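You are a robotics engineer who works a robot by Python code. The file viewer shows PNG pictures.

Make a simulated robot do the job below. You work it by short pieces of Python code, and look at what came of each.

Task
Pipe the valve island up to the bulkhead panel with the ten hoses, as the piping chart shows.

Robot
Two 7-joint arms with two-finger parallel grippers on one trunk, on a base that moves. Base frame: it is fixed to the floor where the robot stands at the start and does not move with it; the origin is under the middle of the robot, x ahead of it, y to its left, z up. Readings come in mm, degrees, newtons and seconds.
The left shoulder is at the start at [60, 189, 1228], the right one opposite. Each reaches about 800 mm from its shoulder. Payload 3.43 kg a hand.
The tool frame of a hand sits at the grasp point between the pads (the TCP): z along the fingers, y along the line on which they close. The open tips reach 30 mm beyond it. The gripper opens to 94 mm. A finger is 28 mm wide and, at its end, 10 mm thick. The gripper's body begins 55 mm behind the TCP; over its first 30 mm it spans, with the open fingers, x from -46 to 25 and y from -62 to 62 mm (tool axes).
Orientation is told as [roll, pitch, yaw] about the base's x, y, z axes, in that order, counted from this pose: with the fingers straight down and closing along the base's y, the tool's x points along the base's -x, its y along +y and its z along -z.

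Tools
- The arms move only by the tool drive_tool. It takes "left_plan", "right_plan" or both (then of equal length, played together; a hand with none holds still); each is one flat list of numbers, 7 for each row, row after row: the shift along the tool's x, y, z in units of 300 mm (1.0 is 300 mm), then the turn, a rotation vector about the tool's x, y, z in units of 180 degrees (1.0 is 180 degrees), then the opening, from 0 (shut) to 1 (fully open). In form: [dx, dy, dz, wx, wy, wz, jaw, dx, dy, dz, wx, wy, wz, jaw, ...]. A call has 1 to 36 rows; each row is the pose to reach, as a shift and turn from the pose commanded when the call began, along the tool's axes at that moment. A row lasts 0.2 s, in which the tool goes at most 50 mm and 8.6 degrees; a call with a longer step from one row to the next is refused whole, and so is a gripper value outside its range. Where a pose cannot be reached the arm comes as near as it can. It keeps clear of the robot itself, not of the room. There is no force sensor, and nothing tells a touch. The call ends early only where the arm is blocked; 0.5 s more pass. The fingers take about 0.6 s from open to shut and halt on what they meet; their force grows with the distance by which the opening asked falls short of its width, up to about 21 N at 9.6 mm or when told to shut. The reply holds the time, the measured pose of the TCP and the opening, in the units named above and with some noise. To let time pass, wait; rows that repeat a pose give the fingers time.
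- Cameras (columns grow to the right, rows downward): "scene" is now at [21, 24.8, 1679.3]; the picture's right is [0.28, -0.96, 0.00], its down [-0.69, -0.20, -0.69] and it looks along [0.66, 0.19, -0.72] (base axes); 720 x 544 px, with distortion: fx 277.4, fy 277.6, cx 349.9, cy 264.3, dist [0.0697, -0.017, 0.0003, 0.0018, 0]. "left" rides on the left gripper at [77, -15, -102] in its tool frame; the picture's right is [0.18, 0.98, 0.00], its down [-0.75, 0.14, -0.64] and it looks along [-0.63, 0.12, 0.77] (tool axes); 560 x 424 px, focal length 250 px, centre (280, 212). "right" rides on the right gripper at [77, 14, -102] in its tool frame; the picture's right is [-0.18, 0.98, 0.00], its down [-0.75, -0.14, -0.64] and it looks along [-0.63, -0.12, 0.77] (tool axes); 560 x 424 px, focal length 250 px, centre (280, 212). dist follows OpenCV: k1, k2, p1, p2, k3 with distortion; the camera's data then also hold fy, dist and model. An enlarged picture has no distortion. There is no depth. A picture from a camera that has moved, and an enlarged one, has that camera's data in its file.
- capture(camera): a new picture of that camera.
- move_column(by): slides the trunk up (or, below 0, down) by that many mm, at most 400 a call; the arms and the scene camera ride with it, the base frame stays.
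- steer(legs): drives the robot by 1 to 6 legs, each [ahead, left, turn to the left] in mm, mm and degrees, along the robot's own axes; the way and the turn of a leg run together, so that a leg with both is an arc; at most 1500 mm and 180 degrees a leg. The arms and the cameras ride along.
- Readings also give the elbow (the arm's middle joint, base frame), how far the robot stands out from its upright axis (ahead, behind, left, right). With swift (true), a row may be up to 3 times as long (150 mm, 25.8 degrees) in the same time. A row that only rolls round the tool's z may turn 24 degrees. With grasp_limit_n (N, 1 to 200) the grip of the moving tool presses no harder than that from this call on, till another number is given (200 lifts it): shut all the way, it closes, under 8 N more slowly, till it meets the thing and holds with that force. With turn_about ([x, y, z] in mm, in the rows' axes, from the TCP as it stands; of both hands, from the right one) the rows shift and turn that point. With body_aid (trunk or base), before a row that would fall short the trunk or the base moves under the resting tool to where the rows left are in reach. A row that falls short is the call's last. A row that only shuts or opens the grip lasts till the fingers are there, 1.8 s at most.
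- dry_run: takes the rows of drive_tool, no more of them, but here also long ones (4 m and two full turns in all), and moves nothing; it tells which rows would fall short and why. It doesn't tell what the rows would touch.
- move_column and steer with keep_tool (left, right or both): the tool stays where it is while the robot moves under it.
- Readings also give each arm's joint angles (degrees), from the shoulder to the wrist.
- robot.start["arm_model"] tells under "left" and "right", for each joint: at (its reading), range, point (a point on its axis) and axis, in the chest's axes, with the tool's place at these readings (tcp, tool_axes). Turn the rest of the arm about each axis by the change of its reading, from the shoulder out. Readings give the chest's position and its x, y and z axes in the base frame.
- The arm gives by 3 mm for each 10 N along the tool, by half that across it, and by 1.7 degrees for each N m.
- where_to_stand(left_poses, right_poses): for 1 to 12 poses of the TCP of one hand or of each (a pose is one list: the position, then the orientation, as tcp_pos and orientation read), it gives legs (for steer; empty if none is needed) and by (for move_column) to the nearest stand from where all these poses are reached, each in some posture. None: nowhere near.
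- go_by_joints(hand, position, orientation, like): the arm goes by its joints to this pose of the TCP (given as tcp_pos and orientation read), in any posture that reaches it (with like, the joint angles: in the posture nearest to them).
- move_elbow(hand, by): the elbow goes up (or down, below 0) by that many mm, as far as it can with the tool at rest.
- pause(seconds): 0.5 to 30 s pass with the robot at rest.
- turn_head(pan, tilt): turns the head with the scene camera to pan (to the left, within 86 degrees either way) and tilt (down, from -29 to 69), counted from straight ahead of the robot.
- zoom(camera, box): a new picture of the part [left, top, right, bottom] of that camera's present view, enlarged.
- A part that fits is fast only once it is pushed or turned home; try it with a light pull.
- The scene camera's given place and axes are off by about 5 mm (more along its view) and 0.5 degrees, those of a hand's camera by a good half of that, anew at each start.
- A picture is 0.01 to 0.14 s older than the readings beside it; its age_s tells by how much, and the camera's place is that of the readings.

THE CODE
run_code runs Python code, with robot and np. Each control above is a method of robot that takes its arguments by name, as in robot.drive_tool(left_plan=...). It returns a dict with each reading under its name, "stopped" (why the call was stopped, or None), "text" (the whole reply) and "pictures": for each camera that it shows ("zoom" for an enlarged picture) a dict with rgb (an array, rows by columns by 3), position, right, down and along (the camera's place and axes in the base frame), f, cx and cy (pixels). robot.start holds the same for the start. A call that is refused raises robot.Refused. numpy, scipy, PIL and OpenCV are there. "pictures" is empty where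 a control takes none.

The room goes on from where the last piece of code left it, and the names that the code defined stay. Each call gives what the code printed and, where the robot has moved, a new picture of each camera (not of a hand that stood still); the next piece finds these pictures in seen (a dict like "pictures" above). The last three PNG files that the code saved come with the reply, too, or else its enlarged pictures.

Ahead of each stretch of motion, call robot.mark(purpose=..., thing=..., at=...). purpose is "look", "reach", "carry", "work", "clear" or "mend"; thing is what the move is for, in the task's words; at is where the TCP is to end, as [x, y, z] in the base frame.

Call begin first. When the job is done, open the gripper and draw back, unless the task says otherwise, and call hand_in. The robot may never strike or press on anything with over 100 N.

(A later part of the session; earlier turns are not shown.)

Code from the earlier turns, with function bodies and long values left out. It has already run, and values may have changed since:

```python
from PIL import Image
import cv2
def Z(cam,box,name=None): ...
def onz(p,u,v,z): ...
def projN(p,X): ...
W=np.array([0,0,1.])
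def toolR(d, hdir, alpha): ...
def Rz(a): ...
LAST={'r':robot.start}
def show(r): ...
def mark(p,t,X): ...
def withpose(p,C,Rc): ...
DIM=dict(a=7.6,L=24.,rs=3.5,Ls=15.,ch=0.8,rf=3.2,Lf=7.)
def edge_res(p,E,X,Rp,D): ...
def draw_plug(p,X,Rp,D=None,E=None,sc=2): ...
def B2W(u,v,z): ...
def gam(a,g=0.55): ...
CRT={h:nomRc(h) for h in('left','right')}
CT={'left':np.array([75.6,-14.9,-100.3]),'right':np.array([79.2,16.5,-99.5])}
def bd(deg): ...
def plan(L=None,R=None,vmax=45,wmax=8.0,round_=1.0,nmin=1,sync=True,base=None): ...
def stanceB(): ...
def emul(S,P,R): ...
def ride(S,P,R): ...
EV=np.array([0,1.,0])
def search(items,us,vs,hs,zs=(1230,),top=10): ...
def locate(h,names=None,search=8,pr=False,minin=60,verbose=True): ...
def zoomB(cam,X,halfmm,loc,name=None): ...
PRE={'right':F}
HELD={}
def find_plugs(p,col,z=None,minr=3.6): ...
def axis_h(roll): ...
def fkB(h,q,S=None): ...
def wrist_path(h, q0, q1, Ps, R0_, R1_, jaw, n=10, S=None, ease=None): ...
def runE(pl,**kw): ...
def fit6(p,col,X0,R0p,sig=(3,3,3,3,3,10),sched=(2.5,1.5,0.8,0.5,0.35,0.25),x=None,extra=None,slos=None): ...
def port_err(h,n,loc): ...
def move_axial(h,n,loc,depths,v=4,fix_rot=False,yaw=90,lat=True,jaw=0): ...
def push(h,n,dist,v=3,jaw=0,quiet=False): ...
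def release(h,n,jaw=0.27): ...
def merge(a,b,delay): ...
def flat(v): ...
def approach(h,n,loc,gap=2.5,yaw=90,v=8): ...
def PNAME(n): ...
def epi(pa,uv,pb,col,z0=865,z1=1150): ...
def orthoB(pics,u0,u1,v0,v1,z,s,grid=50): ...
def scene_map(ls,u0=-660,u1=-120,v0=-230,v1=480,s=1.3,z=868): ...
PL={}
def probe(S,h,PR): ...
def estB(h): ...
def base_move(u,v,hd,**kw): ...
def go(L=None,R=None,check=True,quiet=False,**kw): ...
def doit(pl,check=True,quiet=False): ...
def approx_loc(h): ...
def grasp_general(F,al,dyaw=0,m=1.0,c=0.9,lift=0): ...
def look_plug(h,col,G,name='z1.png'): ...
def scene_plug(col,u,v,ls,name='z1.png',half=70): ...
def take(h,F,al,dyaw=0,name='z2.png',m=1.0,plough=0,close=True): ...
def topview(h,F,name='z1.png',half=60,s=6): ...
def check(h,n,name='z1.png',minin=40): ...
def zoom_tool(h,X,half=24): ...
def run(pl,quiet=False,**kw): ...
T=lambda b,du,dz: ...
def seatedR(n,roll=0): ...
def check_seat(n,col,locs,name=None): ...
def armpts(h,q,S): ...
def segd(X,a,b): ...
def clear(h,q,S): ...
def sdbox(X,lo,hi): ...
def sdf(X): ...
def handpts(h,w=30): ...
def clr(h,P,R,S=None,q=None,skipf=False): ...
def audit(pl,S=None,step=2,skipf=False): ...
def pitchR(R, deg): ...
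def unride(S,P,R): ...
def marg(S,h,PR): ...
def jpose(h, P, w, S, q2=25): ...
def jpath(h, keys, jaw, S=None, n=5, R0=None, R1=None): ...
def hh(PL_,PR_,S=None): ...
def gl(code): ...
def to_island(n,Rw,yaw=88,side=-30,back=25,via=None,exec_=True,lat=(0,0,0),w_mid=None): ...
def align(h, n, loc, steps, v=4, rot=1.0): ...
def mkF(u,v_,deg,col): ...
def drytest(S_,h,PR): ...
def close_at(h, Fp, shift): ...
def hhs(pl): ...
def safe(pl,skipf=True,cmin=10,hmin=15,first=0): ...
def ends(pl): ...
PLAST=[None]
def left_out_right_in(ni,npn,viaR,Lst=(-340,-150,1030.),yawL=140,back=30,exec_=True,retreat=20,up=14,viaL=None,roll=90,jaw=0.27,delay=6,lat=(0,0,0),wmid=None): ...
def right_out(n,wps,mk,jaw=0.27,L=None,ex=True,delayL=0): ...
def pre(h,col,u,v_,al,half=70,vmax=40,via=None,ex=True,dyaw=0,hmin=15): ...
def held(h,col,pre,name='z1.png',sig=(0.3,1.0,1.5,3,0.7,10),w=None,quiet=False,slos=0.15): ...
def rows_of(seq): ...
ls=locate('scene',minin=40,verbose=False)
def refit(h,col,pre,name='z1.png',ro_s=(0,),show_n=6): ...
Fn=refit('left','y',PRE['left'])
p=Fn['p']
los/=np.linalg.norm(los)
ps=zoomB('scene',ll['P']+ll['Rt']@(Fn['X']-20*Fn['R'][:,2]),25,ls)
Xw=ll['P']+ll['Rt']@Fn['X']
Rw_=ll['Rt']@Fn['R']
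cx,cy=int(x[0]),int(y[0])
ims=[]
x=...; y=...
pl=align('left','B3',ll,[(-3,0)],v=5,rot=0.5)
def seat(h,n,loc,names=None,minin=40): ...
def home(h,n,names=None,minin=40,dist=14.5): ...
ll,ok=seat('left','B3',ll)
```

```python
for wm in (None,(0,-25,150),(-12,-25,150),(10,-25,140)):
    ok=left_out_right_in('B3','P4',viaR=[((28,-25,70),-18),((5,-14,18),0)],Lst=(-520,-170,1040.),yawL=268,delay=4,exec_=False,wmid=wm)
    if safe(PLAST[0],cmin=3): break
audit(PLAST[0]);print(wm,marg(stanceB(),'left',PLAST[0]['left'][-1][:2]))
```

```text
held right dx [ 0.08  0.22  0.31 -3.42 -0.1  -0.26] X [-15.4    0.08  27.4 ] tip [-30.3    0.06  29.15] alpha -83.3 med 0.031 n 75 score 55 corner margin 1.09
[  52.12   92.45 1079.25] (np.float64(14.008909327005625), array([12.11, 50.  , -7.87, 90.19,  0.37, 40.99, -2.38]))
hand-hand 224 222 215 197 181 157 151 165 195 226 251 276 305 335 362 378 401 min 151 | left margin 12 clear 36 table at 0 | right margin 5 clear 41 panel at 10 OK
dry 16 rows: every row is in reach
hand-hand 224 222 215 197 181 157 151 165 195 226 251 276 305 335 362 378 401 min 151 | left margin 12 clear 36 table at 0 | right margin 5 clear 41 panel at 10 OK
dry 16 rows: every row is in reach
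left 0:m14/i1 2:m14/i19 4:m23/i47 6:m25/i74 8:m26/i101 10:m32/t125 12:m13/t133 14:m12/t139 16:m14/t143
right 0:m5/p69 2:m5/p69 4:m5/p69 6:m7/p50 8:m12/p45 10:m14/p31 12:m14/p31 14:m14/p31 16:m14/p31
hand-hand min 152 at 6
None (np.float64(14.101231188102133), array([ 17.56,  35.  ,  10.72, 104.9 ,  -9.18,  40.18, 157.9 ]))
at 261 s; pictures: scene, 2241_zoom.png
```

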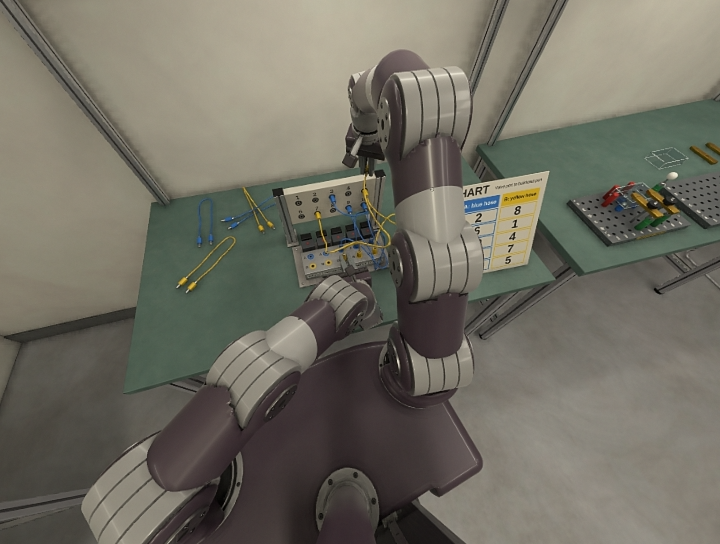

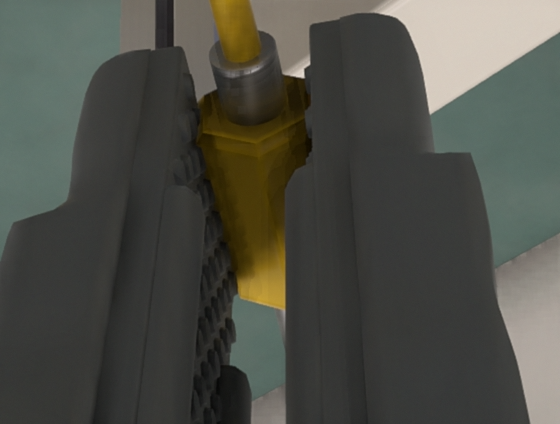

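```python
ok=left_out_right_in('B3','P4',viaR=[((28,-25,70),-18),((5,-14,18),0)],Lst=(-520,-170,1040.),yawL=268,delay=4)
if ok:
    lr=check('right','P4')
    ls=locate('scene',minin=40,verbose=False)
    if ls['C'] is not None: zoomB('scene',np.array([30,40,980.]),150,ls,'z2.png')
```

```text
held right dx [ 0.1   0.23  0.31 -3.46 -0.07 -0.2 ] X [-15.41   0.1   27.4 ] tip [-30.31   0.08  29.14] alpha -83.3 med 0.033 n 71 score 52 corner margin 1.10
[  52.12   92.46 1079.26] (np.float64(13.937327544955693), array([12.1 , 50.  , -7.83, 90.11,  0.37, 41.06, -2.34]))
hand-hand 224 222 215 197 181 157 151 165 195 226 251 276 305 335 362 378 401 min 151 | left margin 12 clear 36 table at 0 | right margin 5 clear 41 panel at 10 OK
dry 16 rows: every row is in reach
left B [-521.32 -174.   1038.5 ] o [-0.1, -12.0, -122.5] w 29.8 q [ 18.  43.  -4. 115. -10.  37. 159.]
right B [  51.84   92.55 1078.4 ] o [0.0, -6.9, 59.1] w 12.0 q [13. 40. 12. 79.  1. 41. -3.]
base [-141.57 -499.99] 100.1 chest z 1245.3 t 266.1 stopped None
  err left [-1.32 -4.   -1.5 ] [-0.02  0.09  0.9 ]
  err right [-0.28  0.09 -0.86] [0.24 0.   0.43]
held right dx [ 0.25  0.26  0.36 -3.88  0.19  0.34] X [-15.46   0.25  27.37] tip [-30.37   0.3   29.  ] alpha -83.8 med 0.030 n 74 score 51 corner margin 1.16
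right ['P1', 'P6', 'P2', 'P7', 'P3', 'P8', 'A4', 'P10'] rms 0.024 TCP [  53.38   92.21 1080.36] | -reading [ 1.53 -0.34  1.96] [-0.03  0.07 -0.32] | -camgiven [ 1.21 -0.94  3.68] [-0.12 -0.11 -0.07]
port P4 tip lateral [0.94 0.   1.37] depth -15.12 tilt [ 0.62 -0.    0.37]
at 266 s; pictures: scene, right, left, z1.png, z2.png
```

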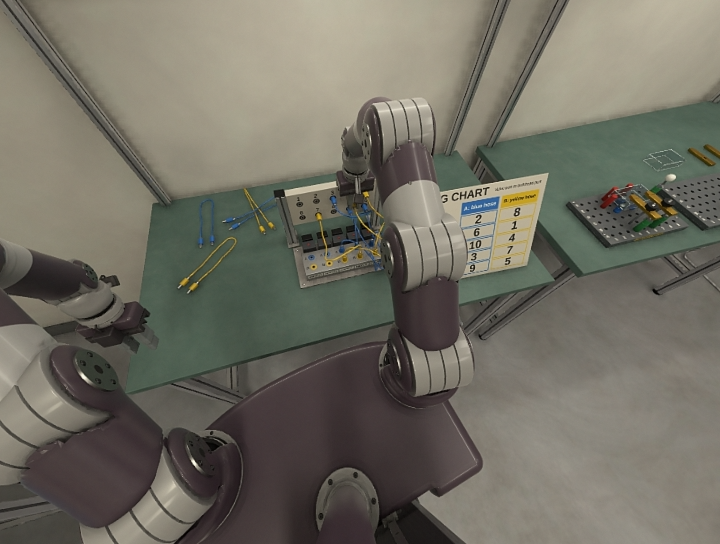

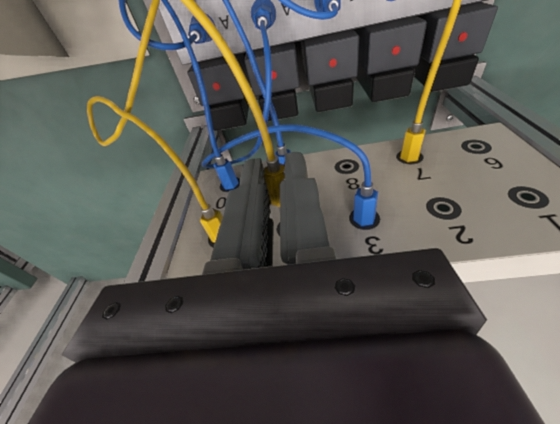

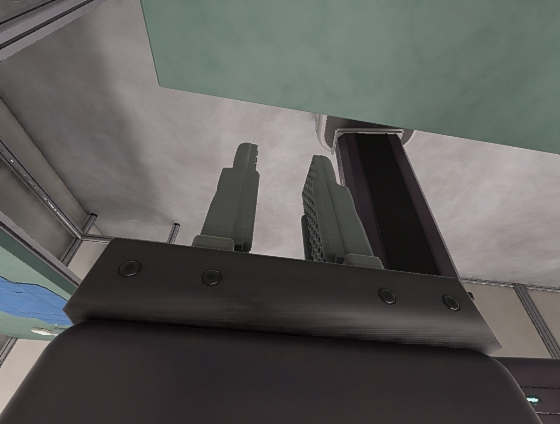

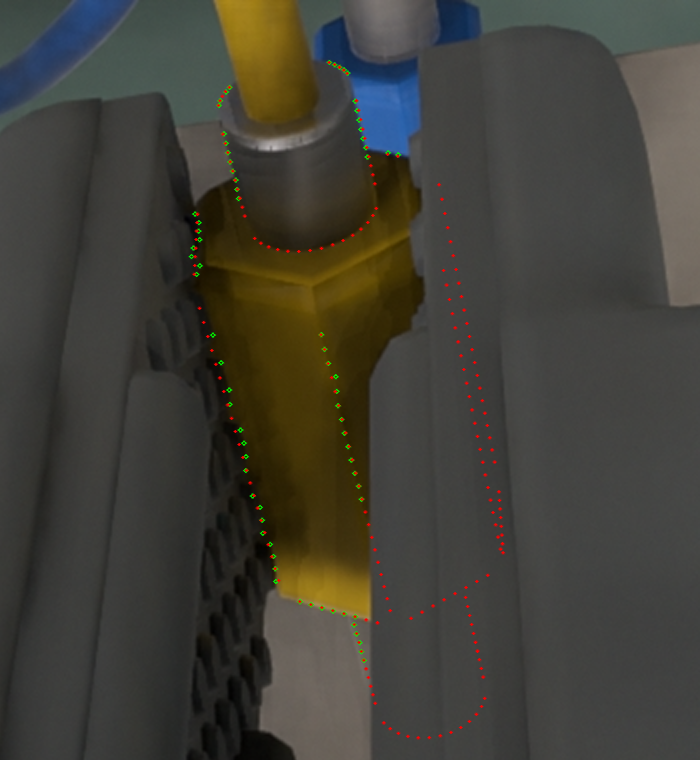

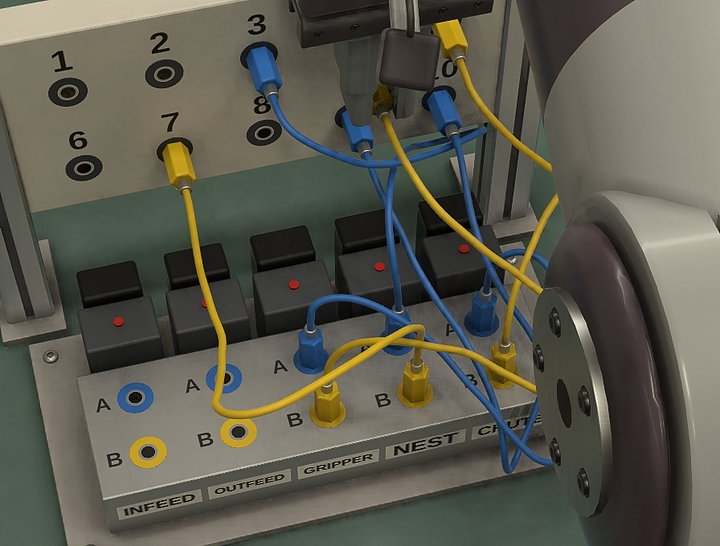

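```python
p=zoom_tool('left',np.array([0,15,0.]))
pz_=Z('left',[230,130,410,266]);pz_=withpose(pz_,CT['left'],CRT['left'])
xx,zz=np.meshgrid(np.arange(-40,40,0.2),np.arange(-50,40,0.2));X=np.stack([xx,np.full(xx.shape,LAST['r']['left_width']/2+0.8),zz],-1)
x,y,_=projN(pz_,X);im=cv2.remap(pz_['rgb'],x.astype(np.float32),y.astype(np.float32),cv2.INTER_LINEAR);im=gam(im,0.7).copy()
for a in(-14,14): cv2.line(im,(int((a+40)*5),0),(int((a+40)*5),449),(255,0,0),1)
for a in(30,0,-30): cv2.line(im,(0,int((a+50)*5)),(399,int((a+50)*5)),(255,0,0),1)
Image.fromarray(im).resize((800,900)).save('z1.png')
zoomB('scene',estB('left')[0]+np.array([0,0,10]),70,ls,'z2.png');
```

```text
at 266 s; pictures: z1.png, z2.png
```

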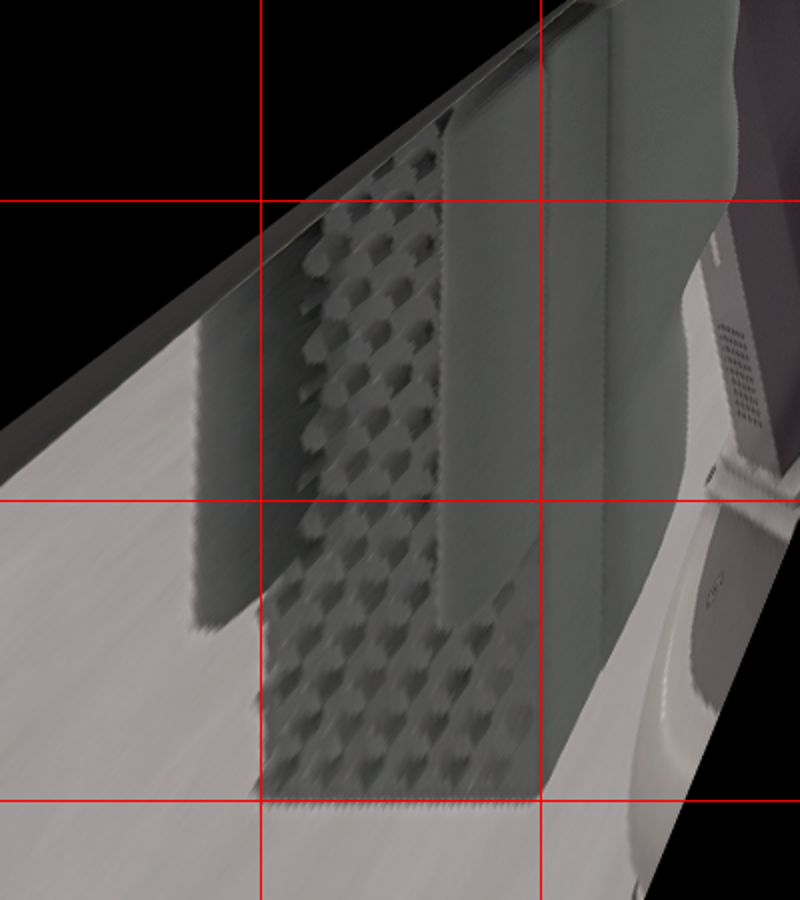

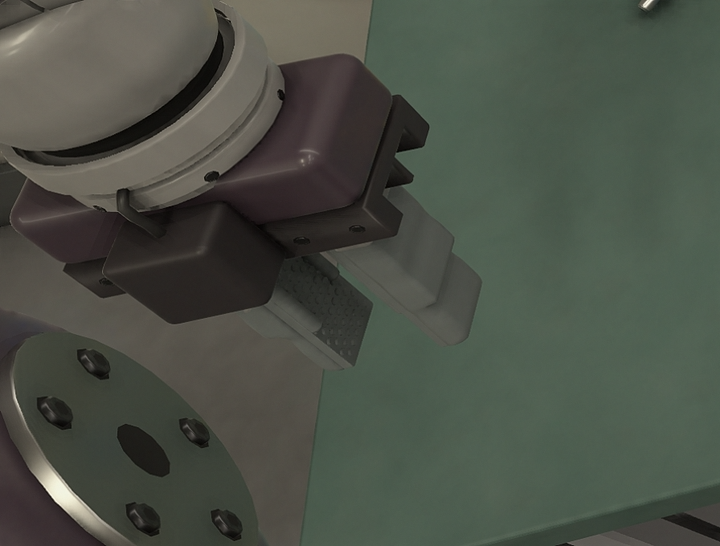

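```python
lr,ok=seat('right','P4',lr);print(ok)
```

```text
held right dx [ 0.04  0.25  0.3  -3.51 -0.22 -0.55] X [-15.4    0.04  27.38] tip [-30.3   -0.02  29.1 ] alpha -83.4 med 0.027 n 72 score 52 corner margin 1.09
right ['P1', 'P6', 'P2', 'P7', 'P3', 'P8', 'P5', 'P10'] rms 0.006 TCP [  52.12  113.88 1079.15] | -reading [ 2.41 -2.32  2.15] [-0.05  0.07 -0.42] | -camgiven [ 3.24 -2.9   3.04] [-0.1  -0.01  0.07]
port P4 tip lateral [ 0.    0.   -0.02] depth 6.45 tilt [ 0.14  0.   -0.03]
port P4 tip lateral [ 0.    0.   -0.02] depth 6.45 tilt [ 0.14  0.   -0.03]
held right dx [ 0.14  0.07  0.13 -2.84 -0.09 -0.13] X [-15.2    0.14  27.52] tip [-30.08   0.11  29.42] alpha -82.7 med 0.035 n 67 score 44 corner margin 0.88
right ['P6', 'P2', 'P7', 'P3', 'P8', 'P9', 'P5', 'P10'] rms 0.009 TCP [  52.16  122.85 1079.38] | -reading [ 1.7  -2.48  3.28] [-0.01  0.1  -0.41] | -camgiven [ 1.82 -0.9   2.7 ] [-0.06  0.07  0.03]
port P4 tip lateral [-0.11  0.   -0.46] depth 14.99 tilt [-1.1   0.    0.11]
port P4 tip lateral [-0.11  0.   -0.46] depth 14.99 tilt [-1.1   0.    0.11]
held right dx [ 0.12  0.14  0.2  -3.06 -0.1  -3.24] X [-15.28   0.12  27.47] tip [-30.17   0.09  29.31] alpha -82.9 med 0.048 n 70 score 45 corner margin 0.96
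right ['P6', 'P2', 'P7', 'P3', 'P8', 'P9', 'P5', 'P10'] rms 0.008 TCP [  52.08  122.27 1078.92] | -reading [ 1.75 -2.51  3.32] [ 0.03  0.1  -0.34] | -camgiven [ 2.91 -1.35  2.63] [-0.11  0.04 -0.08]
port P4 tip lateral [-0.09  0.   -0.19] depth 14.95 tilt [ 0.17 -0.    0.05]
port P4 tip lateral [-0.09  0.   -0.19] depth 14.95 tilt [ 0.17 -0.    0.05]
left B [-520.74 -173.99 1038.5 ] o [-0.1, -12.1, -122.5] w 29.8 q [ 18.  43.  -4. 115. -10.  37. 159.]
right B [  50.33  124.78 1075.6 ] o [-0.1, -7.2, 59.1] w 12.0 q [12. 46. 10. 71.  0. 46. -3.]
base [-141.59 -499.77] 100.1 chest z 1246.2 t 269.8 stopped None
True
at 270 s; pictures: scene, right, z1.png
```

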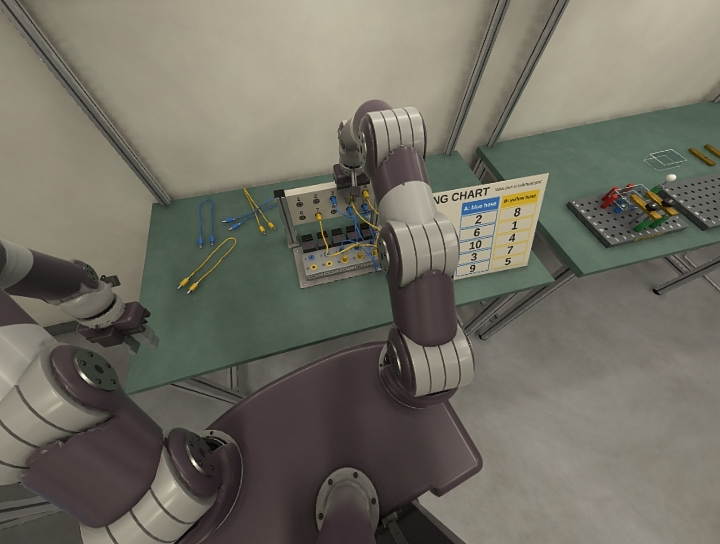

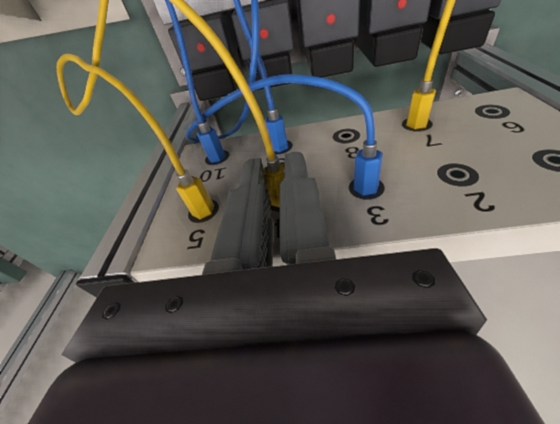

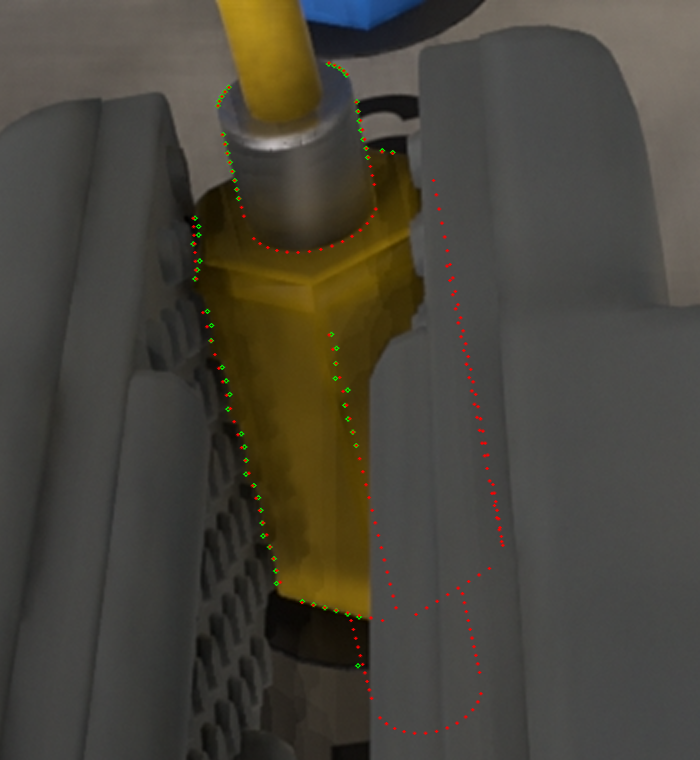

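```python
G=grasp_general(PL['H7b'],-80)
res=search([('left',G),('left',(G[0]+50*W,G[1]))],range(-260,-100,20),(-300,-320,-340),range(50,96,5),(1245,),top=14)
for m_,S_,ms in res[:3]: print(np.round(marg(S_,'left',G)[1]))
print('R trailing')
its=[('right',grasp_general(mkF(u,v_,dg,'b'),-67)) for u,v_,dg in((-425,240,20),(-425,245,50),(-440,235,80))]
res2=search(its,range(-330,-200,20),(-300,-330,-360,-390),range(85,136,10),(1245,),top=14)
```

```text
14 (-140, -300, 50, 1245) [14, 14]
13 (-120, -300, 50, 1245) [15, 13]
13 (-120, -300, 55, 1245) [14, 13]
12 (-140, -300, 55, 1245) [12, 13]
12 (-160, -300, 50, 1245) [12, 12]
12 (-120, -300, 60, 1245) [13, 12]
12 (-160, -320, 50, 1245) [12, 12]
12 (-140, -320, 50, 1245) [13, 12]
11 (-140, -300, 60, 1245) [11, 11]
11 (-140, -320, 55, 1245) [12, 11]
11 (-180, -300, 50, 1245) [11, 11]
11 (-160, -300, 55, 1245) [11, 11]
11 (-120, -300, 65, 1245) [11, 11]
10 (-160, -320, 55, 1245) [10, 10]
[ 69.  59.  24.  66.  -7.  40. 158.]
[ 71.  68.   7.  75.  -8.  39. 156.]
[ 64.  65.  14.  70.  -7.  40. 157.]
R trailing
19 (-330, -300, 135, 1245) [19, 29, 48]
17 (-310, -300, 135, 1245) [17, 28, 44]
16 (-330, -330, 135, 1245) [16, 30, 45]
14 (-290, -300, 135, 1245) [14, 28, 36]
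13 (-310, -330, 135, 1245) [13, 28, 37]
13 (-330, -300, 125, 1245) [13, 28, 37]
12 (-330, -360, 135, 1245) [12, 28, 38]
11 (-270, -300, 135, 1245) [11, 26, 34]
10 (-290, -330, 135, 1245) [10, 26, 35]
10 (-310, -300, 125, 1245) [10, 26, 35]
9 (-330, -330, 125, 1245) [9, 26, 36]
9 (-310, -360, 135, 1245) [9, 26, 37]
8 (-330, -390, 135, 1245) [8, 26, 38]
7 (-250, -300, 135, 1245) [7, 23, 34]
at 270 s; pictures: none, as the robot has not moved
```

```python
ls=locate('scene',minin=40,verbose=False);vv=withpose(ls['view'],ls['C'],ls['R'])
print('wall foot',[np.round(onz(vv,*uv,0)) for uv in((130,314),(20,340),(0,330))])
def ride_check(S1,poses,n=12,keep=None):
    S0=stanceB();out=[];th=np.radians(S1[2]-S0[2]);D=np.array(S1[:2])-np.array(S0[:2])
    for t in np.linspace(0,1,n):
        if abs(th)>1e-3: c=Rz(np.degrees(th*(t-1)/2))[:2,:2]@D*np.sin(th*t/2)/np.sin(th/2)
        else: c=D*t
        S_=(S0[0]+c[0],S0[1]+c[1],S0[2]+np.degrees(th)*t,S0[3]);row=[]
        for h,PR in poses.items():
            P,R=PR if keep==h else ride(S_,*PR);m,q=marg(S_,h,(P,R));cc=clr(h,P,R,S_,q);row.append('%s(%d,%d) m%d %s%d'%(h[0],P[0],P[1],m,cc[1][0],cc[0]))
        out.append('%d,%d,%d '%S_[:3]+' '.join(row))
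    print('\n'.join(out))
Sa=(-145,-300,60,1246)
Ls=emul(Sa,np.array([-395,200,1030.]),toolR(bd(268),W,-84));print(Ls[0],marg(stanceB(),'left',Ls))
Rs=(np.array([-20,-45,1195.]),toolR(bd(35),W,-70));print(marg(stanceB(),'right',Rs))
ride_check(Sa,dict(left=Ls,right=Rs),8)
```

```text
wall foot [array([-1255.,   526.,    -0.]), array([-1821.,   519.,    -0.]), array([-1949.,   616.,     0.])]
[-654.88 -278.33 1030.2 ] (np.float64(9.039202194465219), array([ 47.18,  14.  ,  55.83,  71.96,  -2.84,  43.91, 162.96]))
(np.float64(10.010889821950805), array([ -9.15,  23.  , -14.31, 124.17, -27.75,  44.99,  93.71]))
-141,-499,100 l(-654,-278) m9 t138 r(-20,-44) m10 p168
-150,-472,94 l(-639,-200) m9 t135 r(15,-31) m10 p157
-156,-443,88 l(-616,-124) m9 t135 r(52,-22) m10 c130
-160,-414,82 l(-585,-51) m9 t135 r(90,-16) m10 c100
-160,-385,77 l(-547,18) m9 t135 r(128,-14) m10 c68
-158,-356,71 l(-502,83) m9 t135 r(166,-15) m10 c53
-153,-327,65 l(-451,144) m9 t135 r(203,-21) m10 c45
-145,-300,60 l(-395,200) m9 t135 r(240,-30) m10 c48
at 270 s; pictures: 2345_zoom.png, 2346_zoom.png, 2347_zoom.png
```

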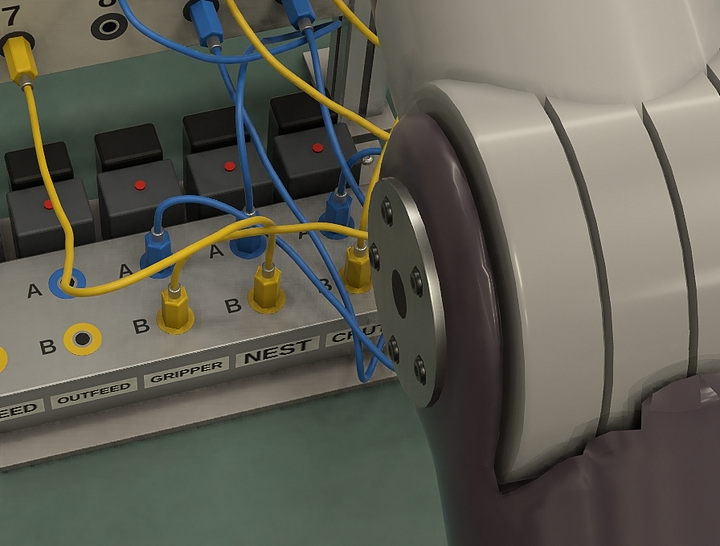

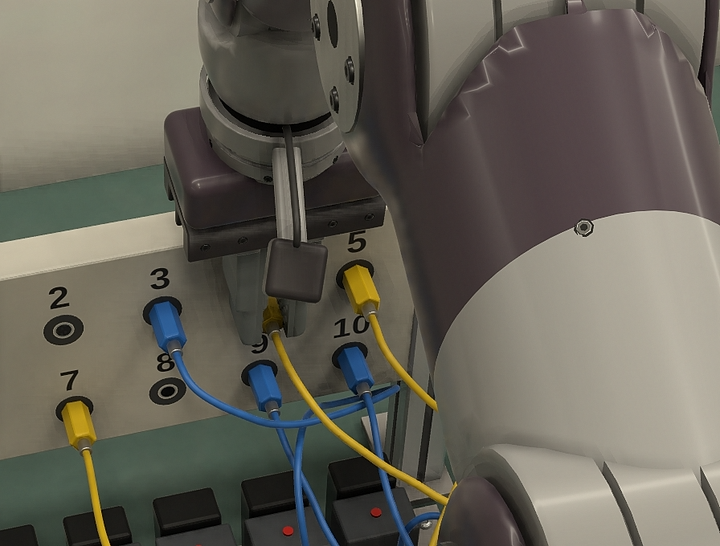

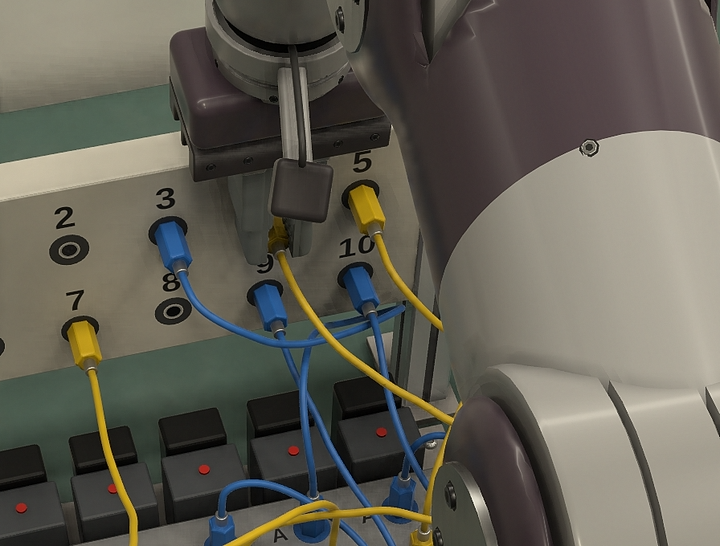

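```python
ok=right_out('P4',[(np.array([15,30,1180.]),toolR(bd(65),W,-75),0.32),(Rs[0],Rs[1],0.32)],('reach','blue hose'),L=[(Ls[0],Ls[1],0.32)])
if ok:
    lr=locate('right',minin=40);ls=locate('scene',minin=40,verbose=False)
    ims=[check_seat(n,c_,[('right',lr)]) for n,c_ in(('P4','y'),('P7','y'))];Image.fromarray(np.hstack(ims)).save('z2.png')
    for n in('B3','B4'): check_seat(n,'y',[('scene',ls),('right',lr)])
    mark('reach','blue hose plug',B2W(*G[0]));base_move(*Sa[:3])
    F=pre('left','b',-469,218,-80,ex=False)
```

```text
hand-hand 406 418 426 429 432 438 444 435 424 411 397 min 397 | right margin 7 clear 38 panel at 0 | left margin 9 clear 218 table at 6 OK
dry 10 rows: every row is in reach
left B [-653.99 -284.85 1029.2 ] o [0.1, -6.0, -82.7] w 29.8 q [ 48.  42.  -2. 114.  -4.  31. 164.]
right B [ -20.84  -43.08 1192.  ] o [0.0, -20.2, 4.1] w 30.0 q [ -8.   6.  19. 106. -27.  46.  92.]
base [-141.57 -499.99] 100.1 chest z 1246.7 t 274.0 stopped None
  err right [-0.84  1.92 -3.  ] [ 0.12 -0.16  0.5 ]
  err left [ 0.88 -6.53 -1.  ] [ 0.06 -0.08  0.61]
right ['P1', 'P6', 'P2', 'P7', 'A3', 'B3', 'P3', 'P8', 'A4', 'B4', 'P4', 'P9', 'A5', 'P5', 'P10'] rms 0.006 TCP [ -20.01  -44.21 1194.16] | -reading [ 0.82 -1.13  2.16] [ 0.08  0.07 -0.44] | -camgiven [ 1.93 -1.98  2.52] [-0.16  0.05 -0.02]
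P4 seat dx [-0.18 -0.32  0.12 -0.44 -0.3  -2.34] n 170 score 108 med 0.044
P7 seat dx [-0.05 -0.17 -0.06  0.1  -0.36 31.95] n 145 score 105 med 0.024
B3 seat dx [ 0.14  0.08  0.39  0.3   0.47 59.94] n 191 score 110 med 0.070
B4 seat dx [  0.01   0.15   0.22  -0.17  -0.25 -25.29] n 214 score 99 med 0.096
left B [-400.49  191.   1028.  ] o [0.0, -6.2, -122.5] w 29.8 q [ 48.  42.  -2. 114.  -4.  31. 164.]
right B [ 238.72  -25.71 1190.8 ] o [0.0, -20.1, -35.9] w 30.0 q [ -8.   6.  19. 106. -27.  46.  92.]
base [-148.47 -301.17] 60.4 chest z 1247.2 t 276.7 stopped None
X [-471.68  214.41  871.  ] deg 271.0 roll 28.7 pitch 0.0 med 0.028 [155] score 118
hh at grasp 472 margin at grasp 10 clear (np.float64(82.30033221134784), 'table')
hand-hand 395 417 444 465 471 472 min 395 | left margin 8 clear 107 table at 5 OK
dry 5 rows: every row is in reach
at 277 s; pictures: scene, right, left, z2.png
```

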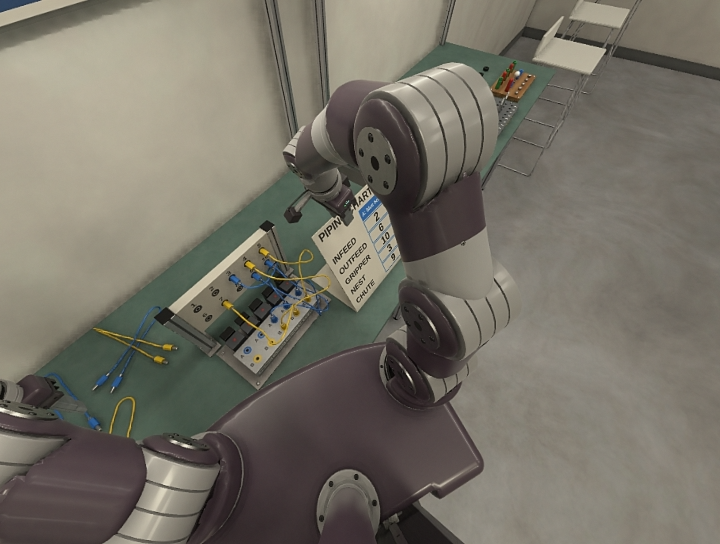

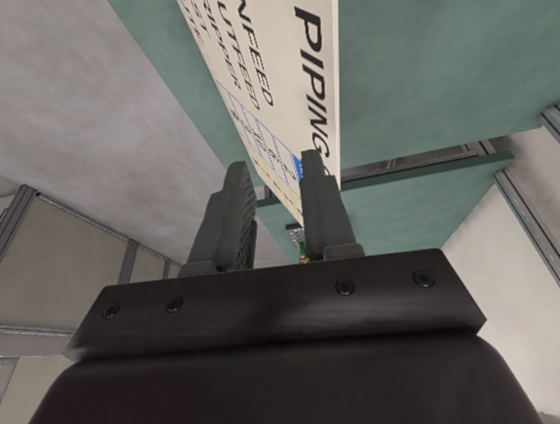

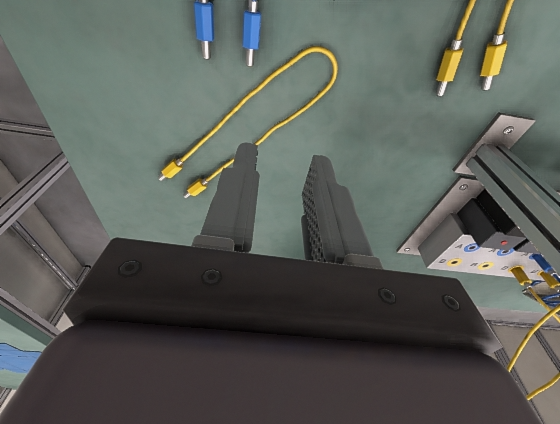

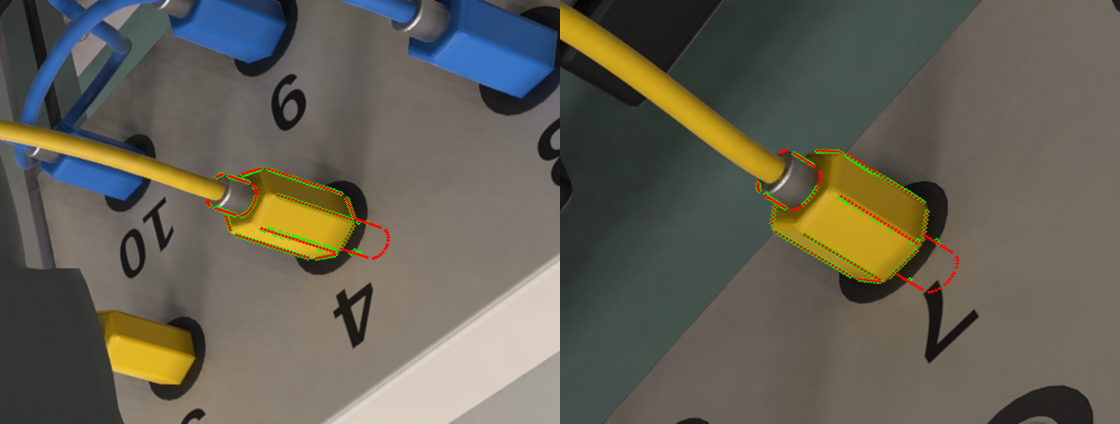

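```python
lsA=locate('scene',minin=40,verbose=False);pA=zoomB('scene',np.array([-30,20,970.]),120,lsA,'z3.png')
F=pre('left','b',-469,218,-79)
if F.get('there'): take('left',F,-79,name='z2.png')
```

```text
X [-471.69  214.41  871.  ] deg 271.0 roll 28.8 pitch 0.0 med 0.028 [155] score 118
hh at grasp 470 margin at grasp 10 clear (np.float64(81.84110638263144), 'table')
hand-hand 395 417 444 468 473 475 min 395 | left margin 8 clear 106 table at 5 OK
dry 5 rows: every row is in reach
left B [-471.13  237.63  920.8 ] o [0.1, -10.9, -120.7] w 29.8 q [ 54.  68.  -3.  86.  -7.  40. 162.]
right B [ 238.55  -27.92 1191.9 ] o [0.1, -20.1, -35.9] w 30.0 q [ -8.   6.  19. 106. -27.  46.  92.]
base [-148.55 -301.22] 60.4 chest z 1246.0 t 278.2 stopped None
  err left [ 0.91  2.76 -0.62] [ 0.1  -0.1  -0.26]
X [-471.16  214.21  869.62] deg 271.3 roll 29.6 pitch -0.2 med 0.014 [187] score 167
dry 3 rows: every row is in reach
inhand left dx [ 0.17  0.74 -0.85  0.24 -0.14  0.05] X [-14.56   0.18  27.9 ] tip [-29.28   0.14  30.82] alpha -78.8 med 0.014 n 176 score 160
left B [-473.44  237.39  895.  ] o [-0.2, -10.8, -120.1] w 12.2 q [ 54.  72.  -2.  83.  -7.  38. 163.]
right B [ 238.5   -27.84 1191.9 ] o [0.0, -20.2, -35.9] w 30.0 q [ -8.   6.  19. 106. -27.  46.  92.]
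base [-148.55 -301.22] 60.4 chest z 1246.0 t 279.9 stopped None
held left dx [-0.25  0.33  0.39 -0.93 -0.56 -0.38] X [-15.01  -0.25  27.65] tip [-29.77  -0.4   30.33] alpha -79.7 med 0.007 n 71 score 60 corner margin 0.58
at 280 s; pictures: scene, left, z3.png, z1.png, z2.png
```

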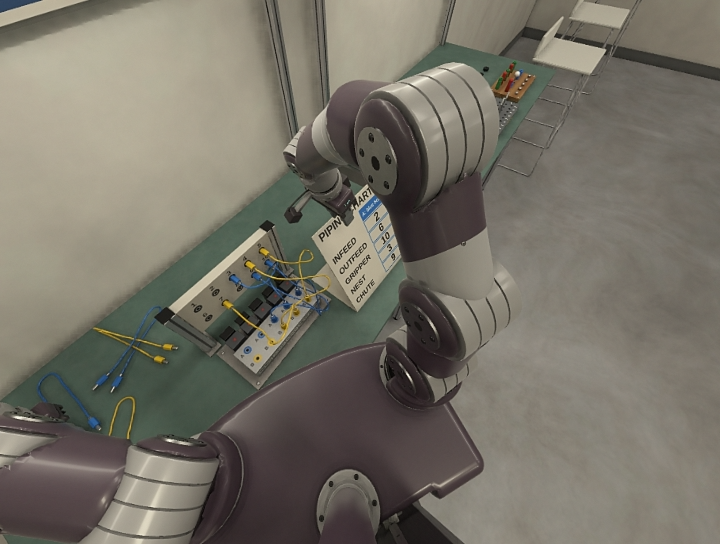

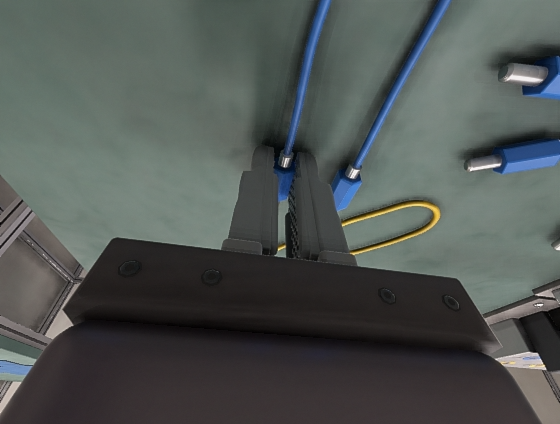

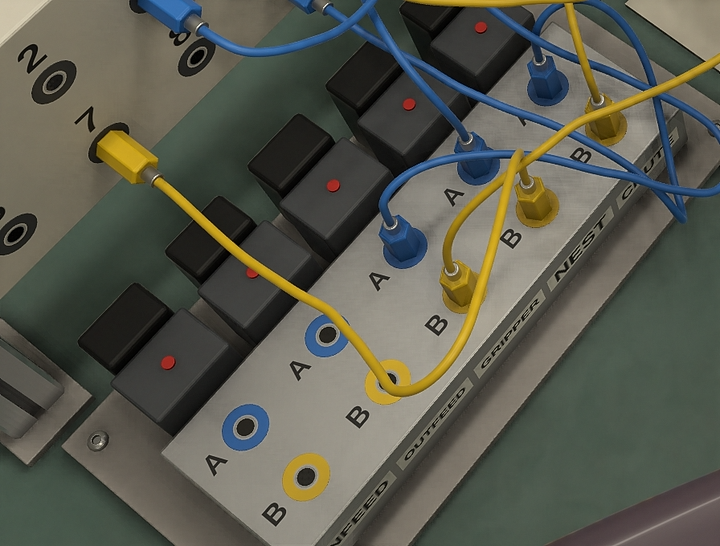

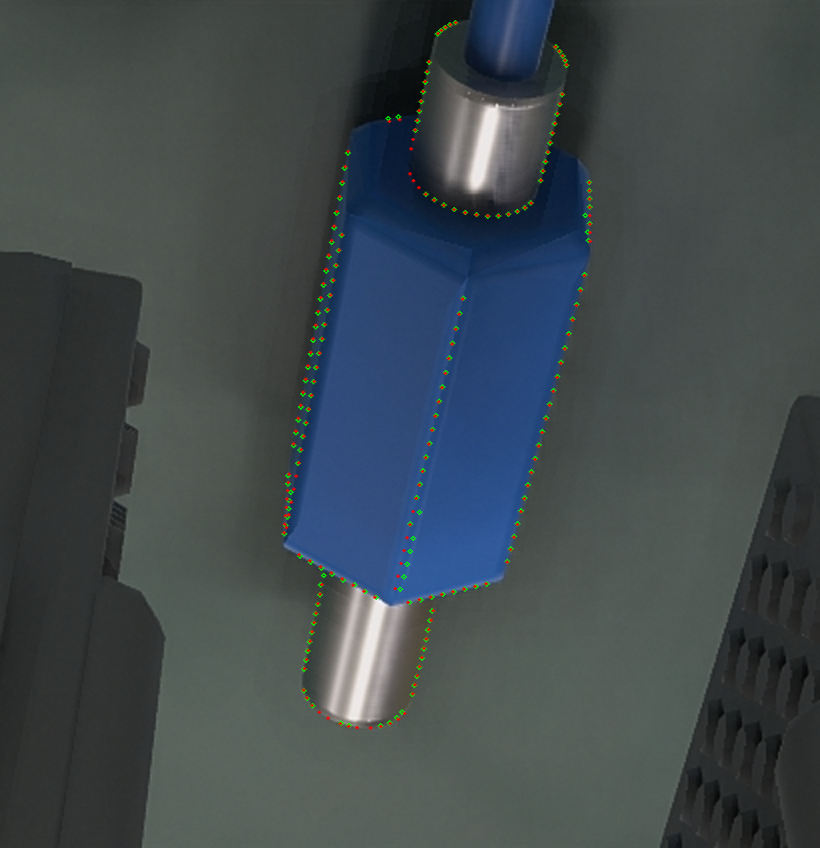

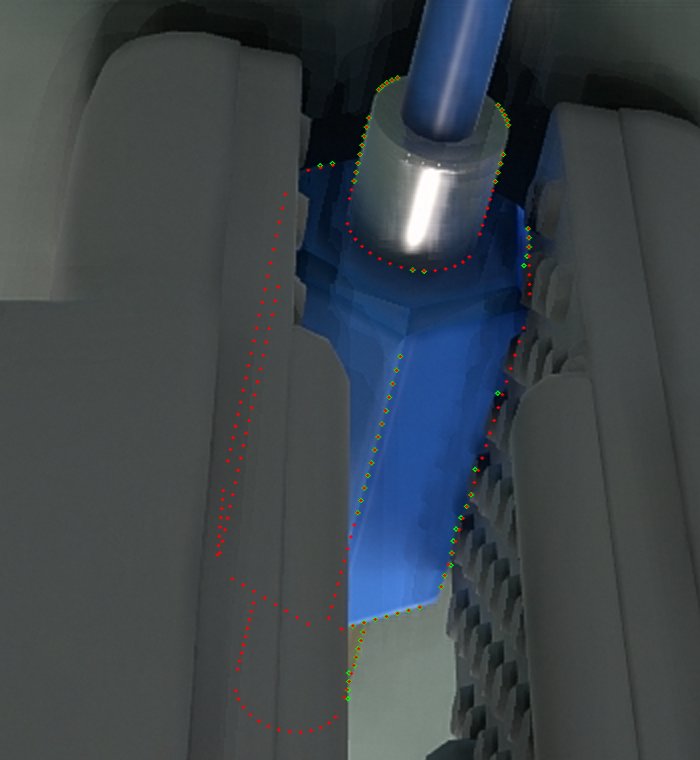

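```python
Pl0,Rl0=estB('left')
wp=[(Pl0+np.array([-8,0,20]),Rl0,0,14),(np.array([-560,205,928.]),Rz(-4)@Rl0,0,30),(np.array([-650,90,938.]),Rz(-20)@Rl0,0,34),(np.array([-716,-100,950.]),Rz(-38)@Rl0,0,30)]
pl=plan(L=wp,base={'left':(Pl0,Rl0)},vmax=34);ok=safe(pl);audit(pl)
Sb=(-305,-385,122,1246)
ride_check(Sb,dict(left=pl['left'][-1][:2],right=estB('right')),8,keep='left')
for u,v_,dg in((-425,240,25),(-435,235,45),(-460,205,55)): 
    Gx=grasp_general(mkF(u,v_,dg,'b'),-67);print(marg(Sb,'right',Gx))
```

```text
hand-hand 470 475 487 507 520 533 545 556 564 569 574 576 577 579 573 555 543 min 470 | left margin 9 clear 80 table at 0 OK
dry 16 rows: every row is in reach
left 0:m9/t0 2:m12/t20 4:m13/t29 6:m16/t35 8:m20/t39 10:m24/t43 12:m28/t47 14:m29/t57 16:m21/t71
-148,-301,60 l(-716,-100) m21 t71 r(239,-28) m10 c47
-175,-302,69 l(-716,-100) m35 t71 r(166,26) m10 c51
-201,-306,77 l(-716,-100) m41 t71 r(85,69) m10 p77
-226,-315,86 l(-716,-100) m39 t71 r(0,100) m10 p64
-249,-328,95 l(-716,-100) m37 t71 r(-89,117) m10 p61
-271,-344,104 l(-716,-100) m35 t71 r(-181,121) m10 p68
-289,-363,113 l(-716,-100) m33 t71 r(-272,110) m10 p103
-305,-385,122 l(-716,-100) m27 t71 r(-360,85) m10 p178
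(np.float64(-3.9523747986028894), array([ -6.85,  92.  , -10.68,  48.36, -26.28,  58.95, 119.29]))
(np.float64(12.353566951068885), array([ -8.33,  83.  ,  -7.89,  65.9 , -35.09,  42.65, 112.26]))
(np.float64(19.16111444035147), array([-12.44,  77.  ,  -2.96,  72.92, -41.  ,  35.84, 113.73]))
at 280 s; pictures: scene
```

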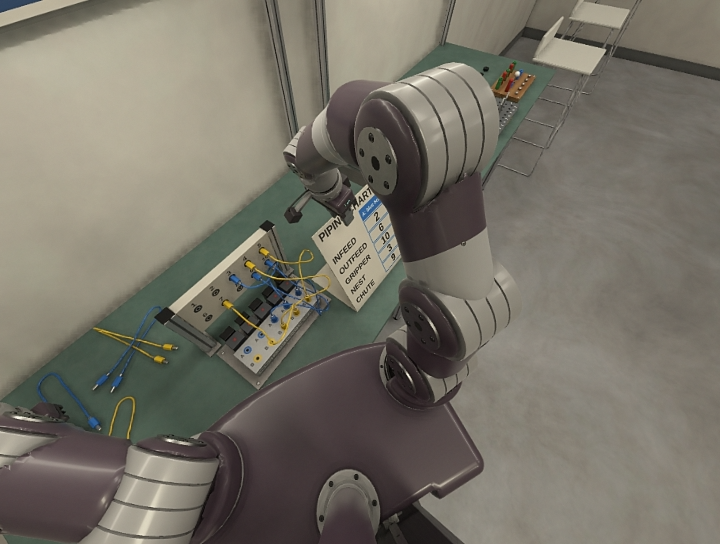

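```python
mark('carry','blue hose',B2W(*wp[-1][0]));runE(pl)
ls=locate('scene',minin=40,verbose=False)
p=zoomB('scene',np.array([-450,200,871.]),110,ls,'z1.png');print(np.round(find_plugs(p,'b')))
```

```text
left B [-717.84  -95.6   947.9 ] o [0.0, -10.6, -158.0] w 12.1 q [108.  56.   4.  98. -29.  20.  92.]
right B [ 238.34  -28.16 1192.4 ] o [0.1, -20.2, -35.9] w 30.0 q [ -8.   6.  19. 106. -27.  46.  92.]
base [-148.55 -301.22] 60.4 chest z 1246.6 t 284.3 stopped None
  err left [-1.84  4.4  -2.1 ] [ 0.2  -0.15  0.07]
[[-455.  190.   43.  395.]]
at 284 s; pictures: scene, left, z1.png
```

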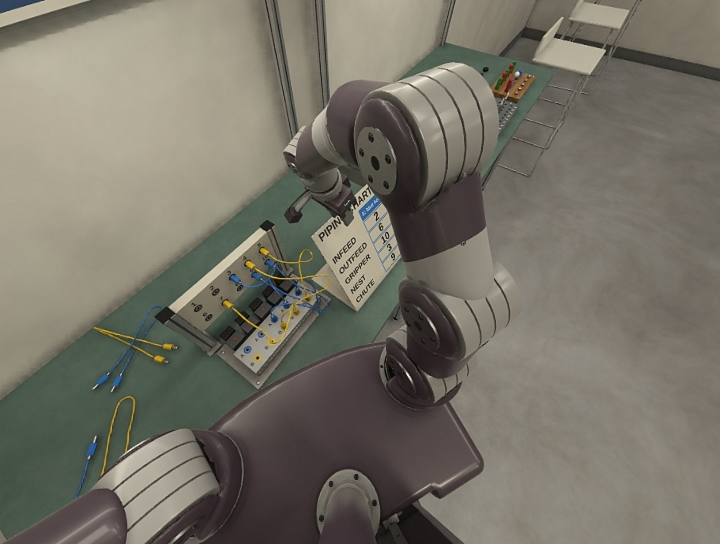

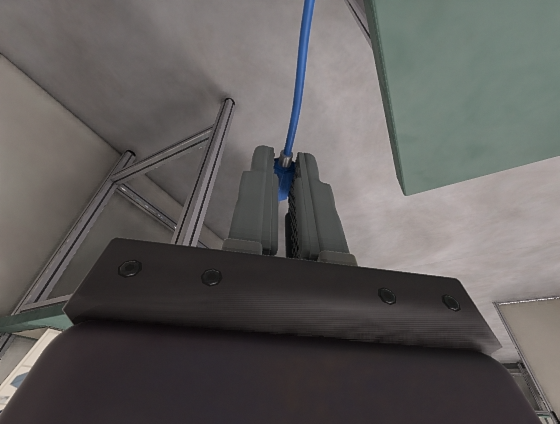

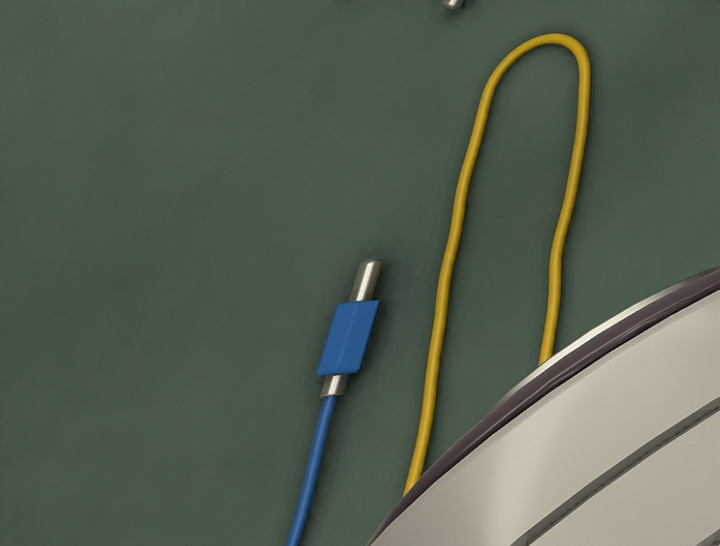

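```python
Ft=scene_plug('b',-455,190,ls,None)
Gx=grasp_general(Ft,-67)
for S_ in((-305,-385,122),(-290,-385,122),(-300,-370,120),(-310,-380,118),(-280,-390,126)):
    S_=S_+(1246,);print(S_,marg(S_,'right',Gx),marg(S_,'right',(Gx[0]+80*W,Gx[1]))[0],marg(S_,'left',estB('left'))[0])
```

```text
[[-455.  190.   43.  395.]]
X [-454.86  190.16  871.  ] deg 41.1 roll 6.6 pitch 0.0 med 0.101 [186] score 79
(-305, -385, 122, 1246) (np.float64(11.987692897336295), array([-13.39,  83.  , -11.95,  73.31, -34.83,  43.01, 121.59])) 8.307246377056941 27.537739490263156
(-290, -385, 122, 1246) (np.float64(9.189253673797154), array([-14.56,  86.  , -14.46,  69.93, -32.85,  45.81, 120.12])) 5.753778155827305 26.397206095468768
(-300, -370, 120, 1246) (np.float64(11.404037500955269), array([-17.04,  83.  , -11.9 ,  73.21, -34.31,  43.6 , 122.7 ])) 7.707819737222287 30.50626348214067
(-310, -380, 118, 1246) (np.float64(10.465620797732065), array([-17.44,  83.  ,  -9.82,  69.36, -33.75,  44.53, 120.15])) 6.937505791608878 30.78989585648542
(-280, -390, 126, 1246) (np.float64(9.827150080677903), array([-10.79,  83.  ,  -9.56,  68.88, -33.25,  45.17, 120.95])) 6.305269374518161 22.470318993192883
at 284 s; pictures: 2459_zoom.png, 2460_zoom.png
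```

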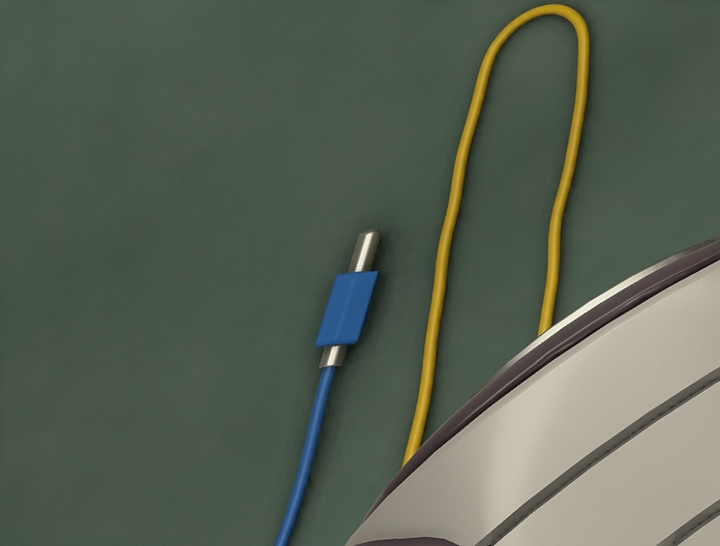

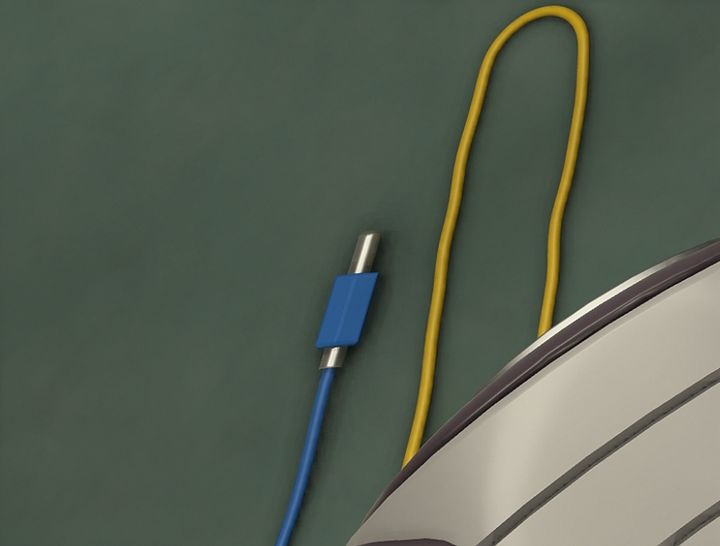

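```python
mark('reach','second plug of the blue hose',B2W(*Gx[0]))
r=base_move(-302,-380,121,keep_tool='left')
if not r['stopped']:
    F=pre('right','b',-455,190,-67,ex=False,via=[(np.array([-440,140,1070.]),toolR(bd(46),W,-66),0.32)])
    Image.fromarray(zoomB('right',np.array([-460,180,871.]),80,approx_loc('right'))['rgb']).save('z1.png')
```

```text
left B [-717.98  -97.68  947.1 ] o [0.0, -10.8, -157.7] w 12.1 q [ -2.  47.  20.  91. -22.  28. 134.]
right B [-348.77   94.17 1191.6 ] o [0.1, -20.1, 24.8] w 30.0 q [ -8.   6.  19. 106. -27.  46.  92.]
base [-303.07 -376.67] 121.1 chest z 1248.7 t 293.4 stopped None
X [-361.67  266.14  871.  ] deg 207.5 roll 0.7 pitch -0.0 med 0.050 [162] score 99
hh at grasp 386 margin at grasp -5 clear (np.float64(72.34716189995675), 'table')
hand-hand 203 170 145 157 185 220 244 269 284 299 320 346 376 385 min 145 | right margin -5 clear 64 panel at 26 OK
dry 26 rows: every row is in reach
at 293 s; pictures: scene, right, z1.png
```

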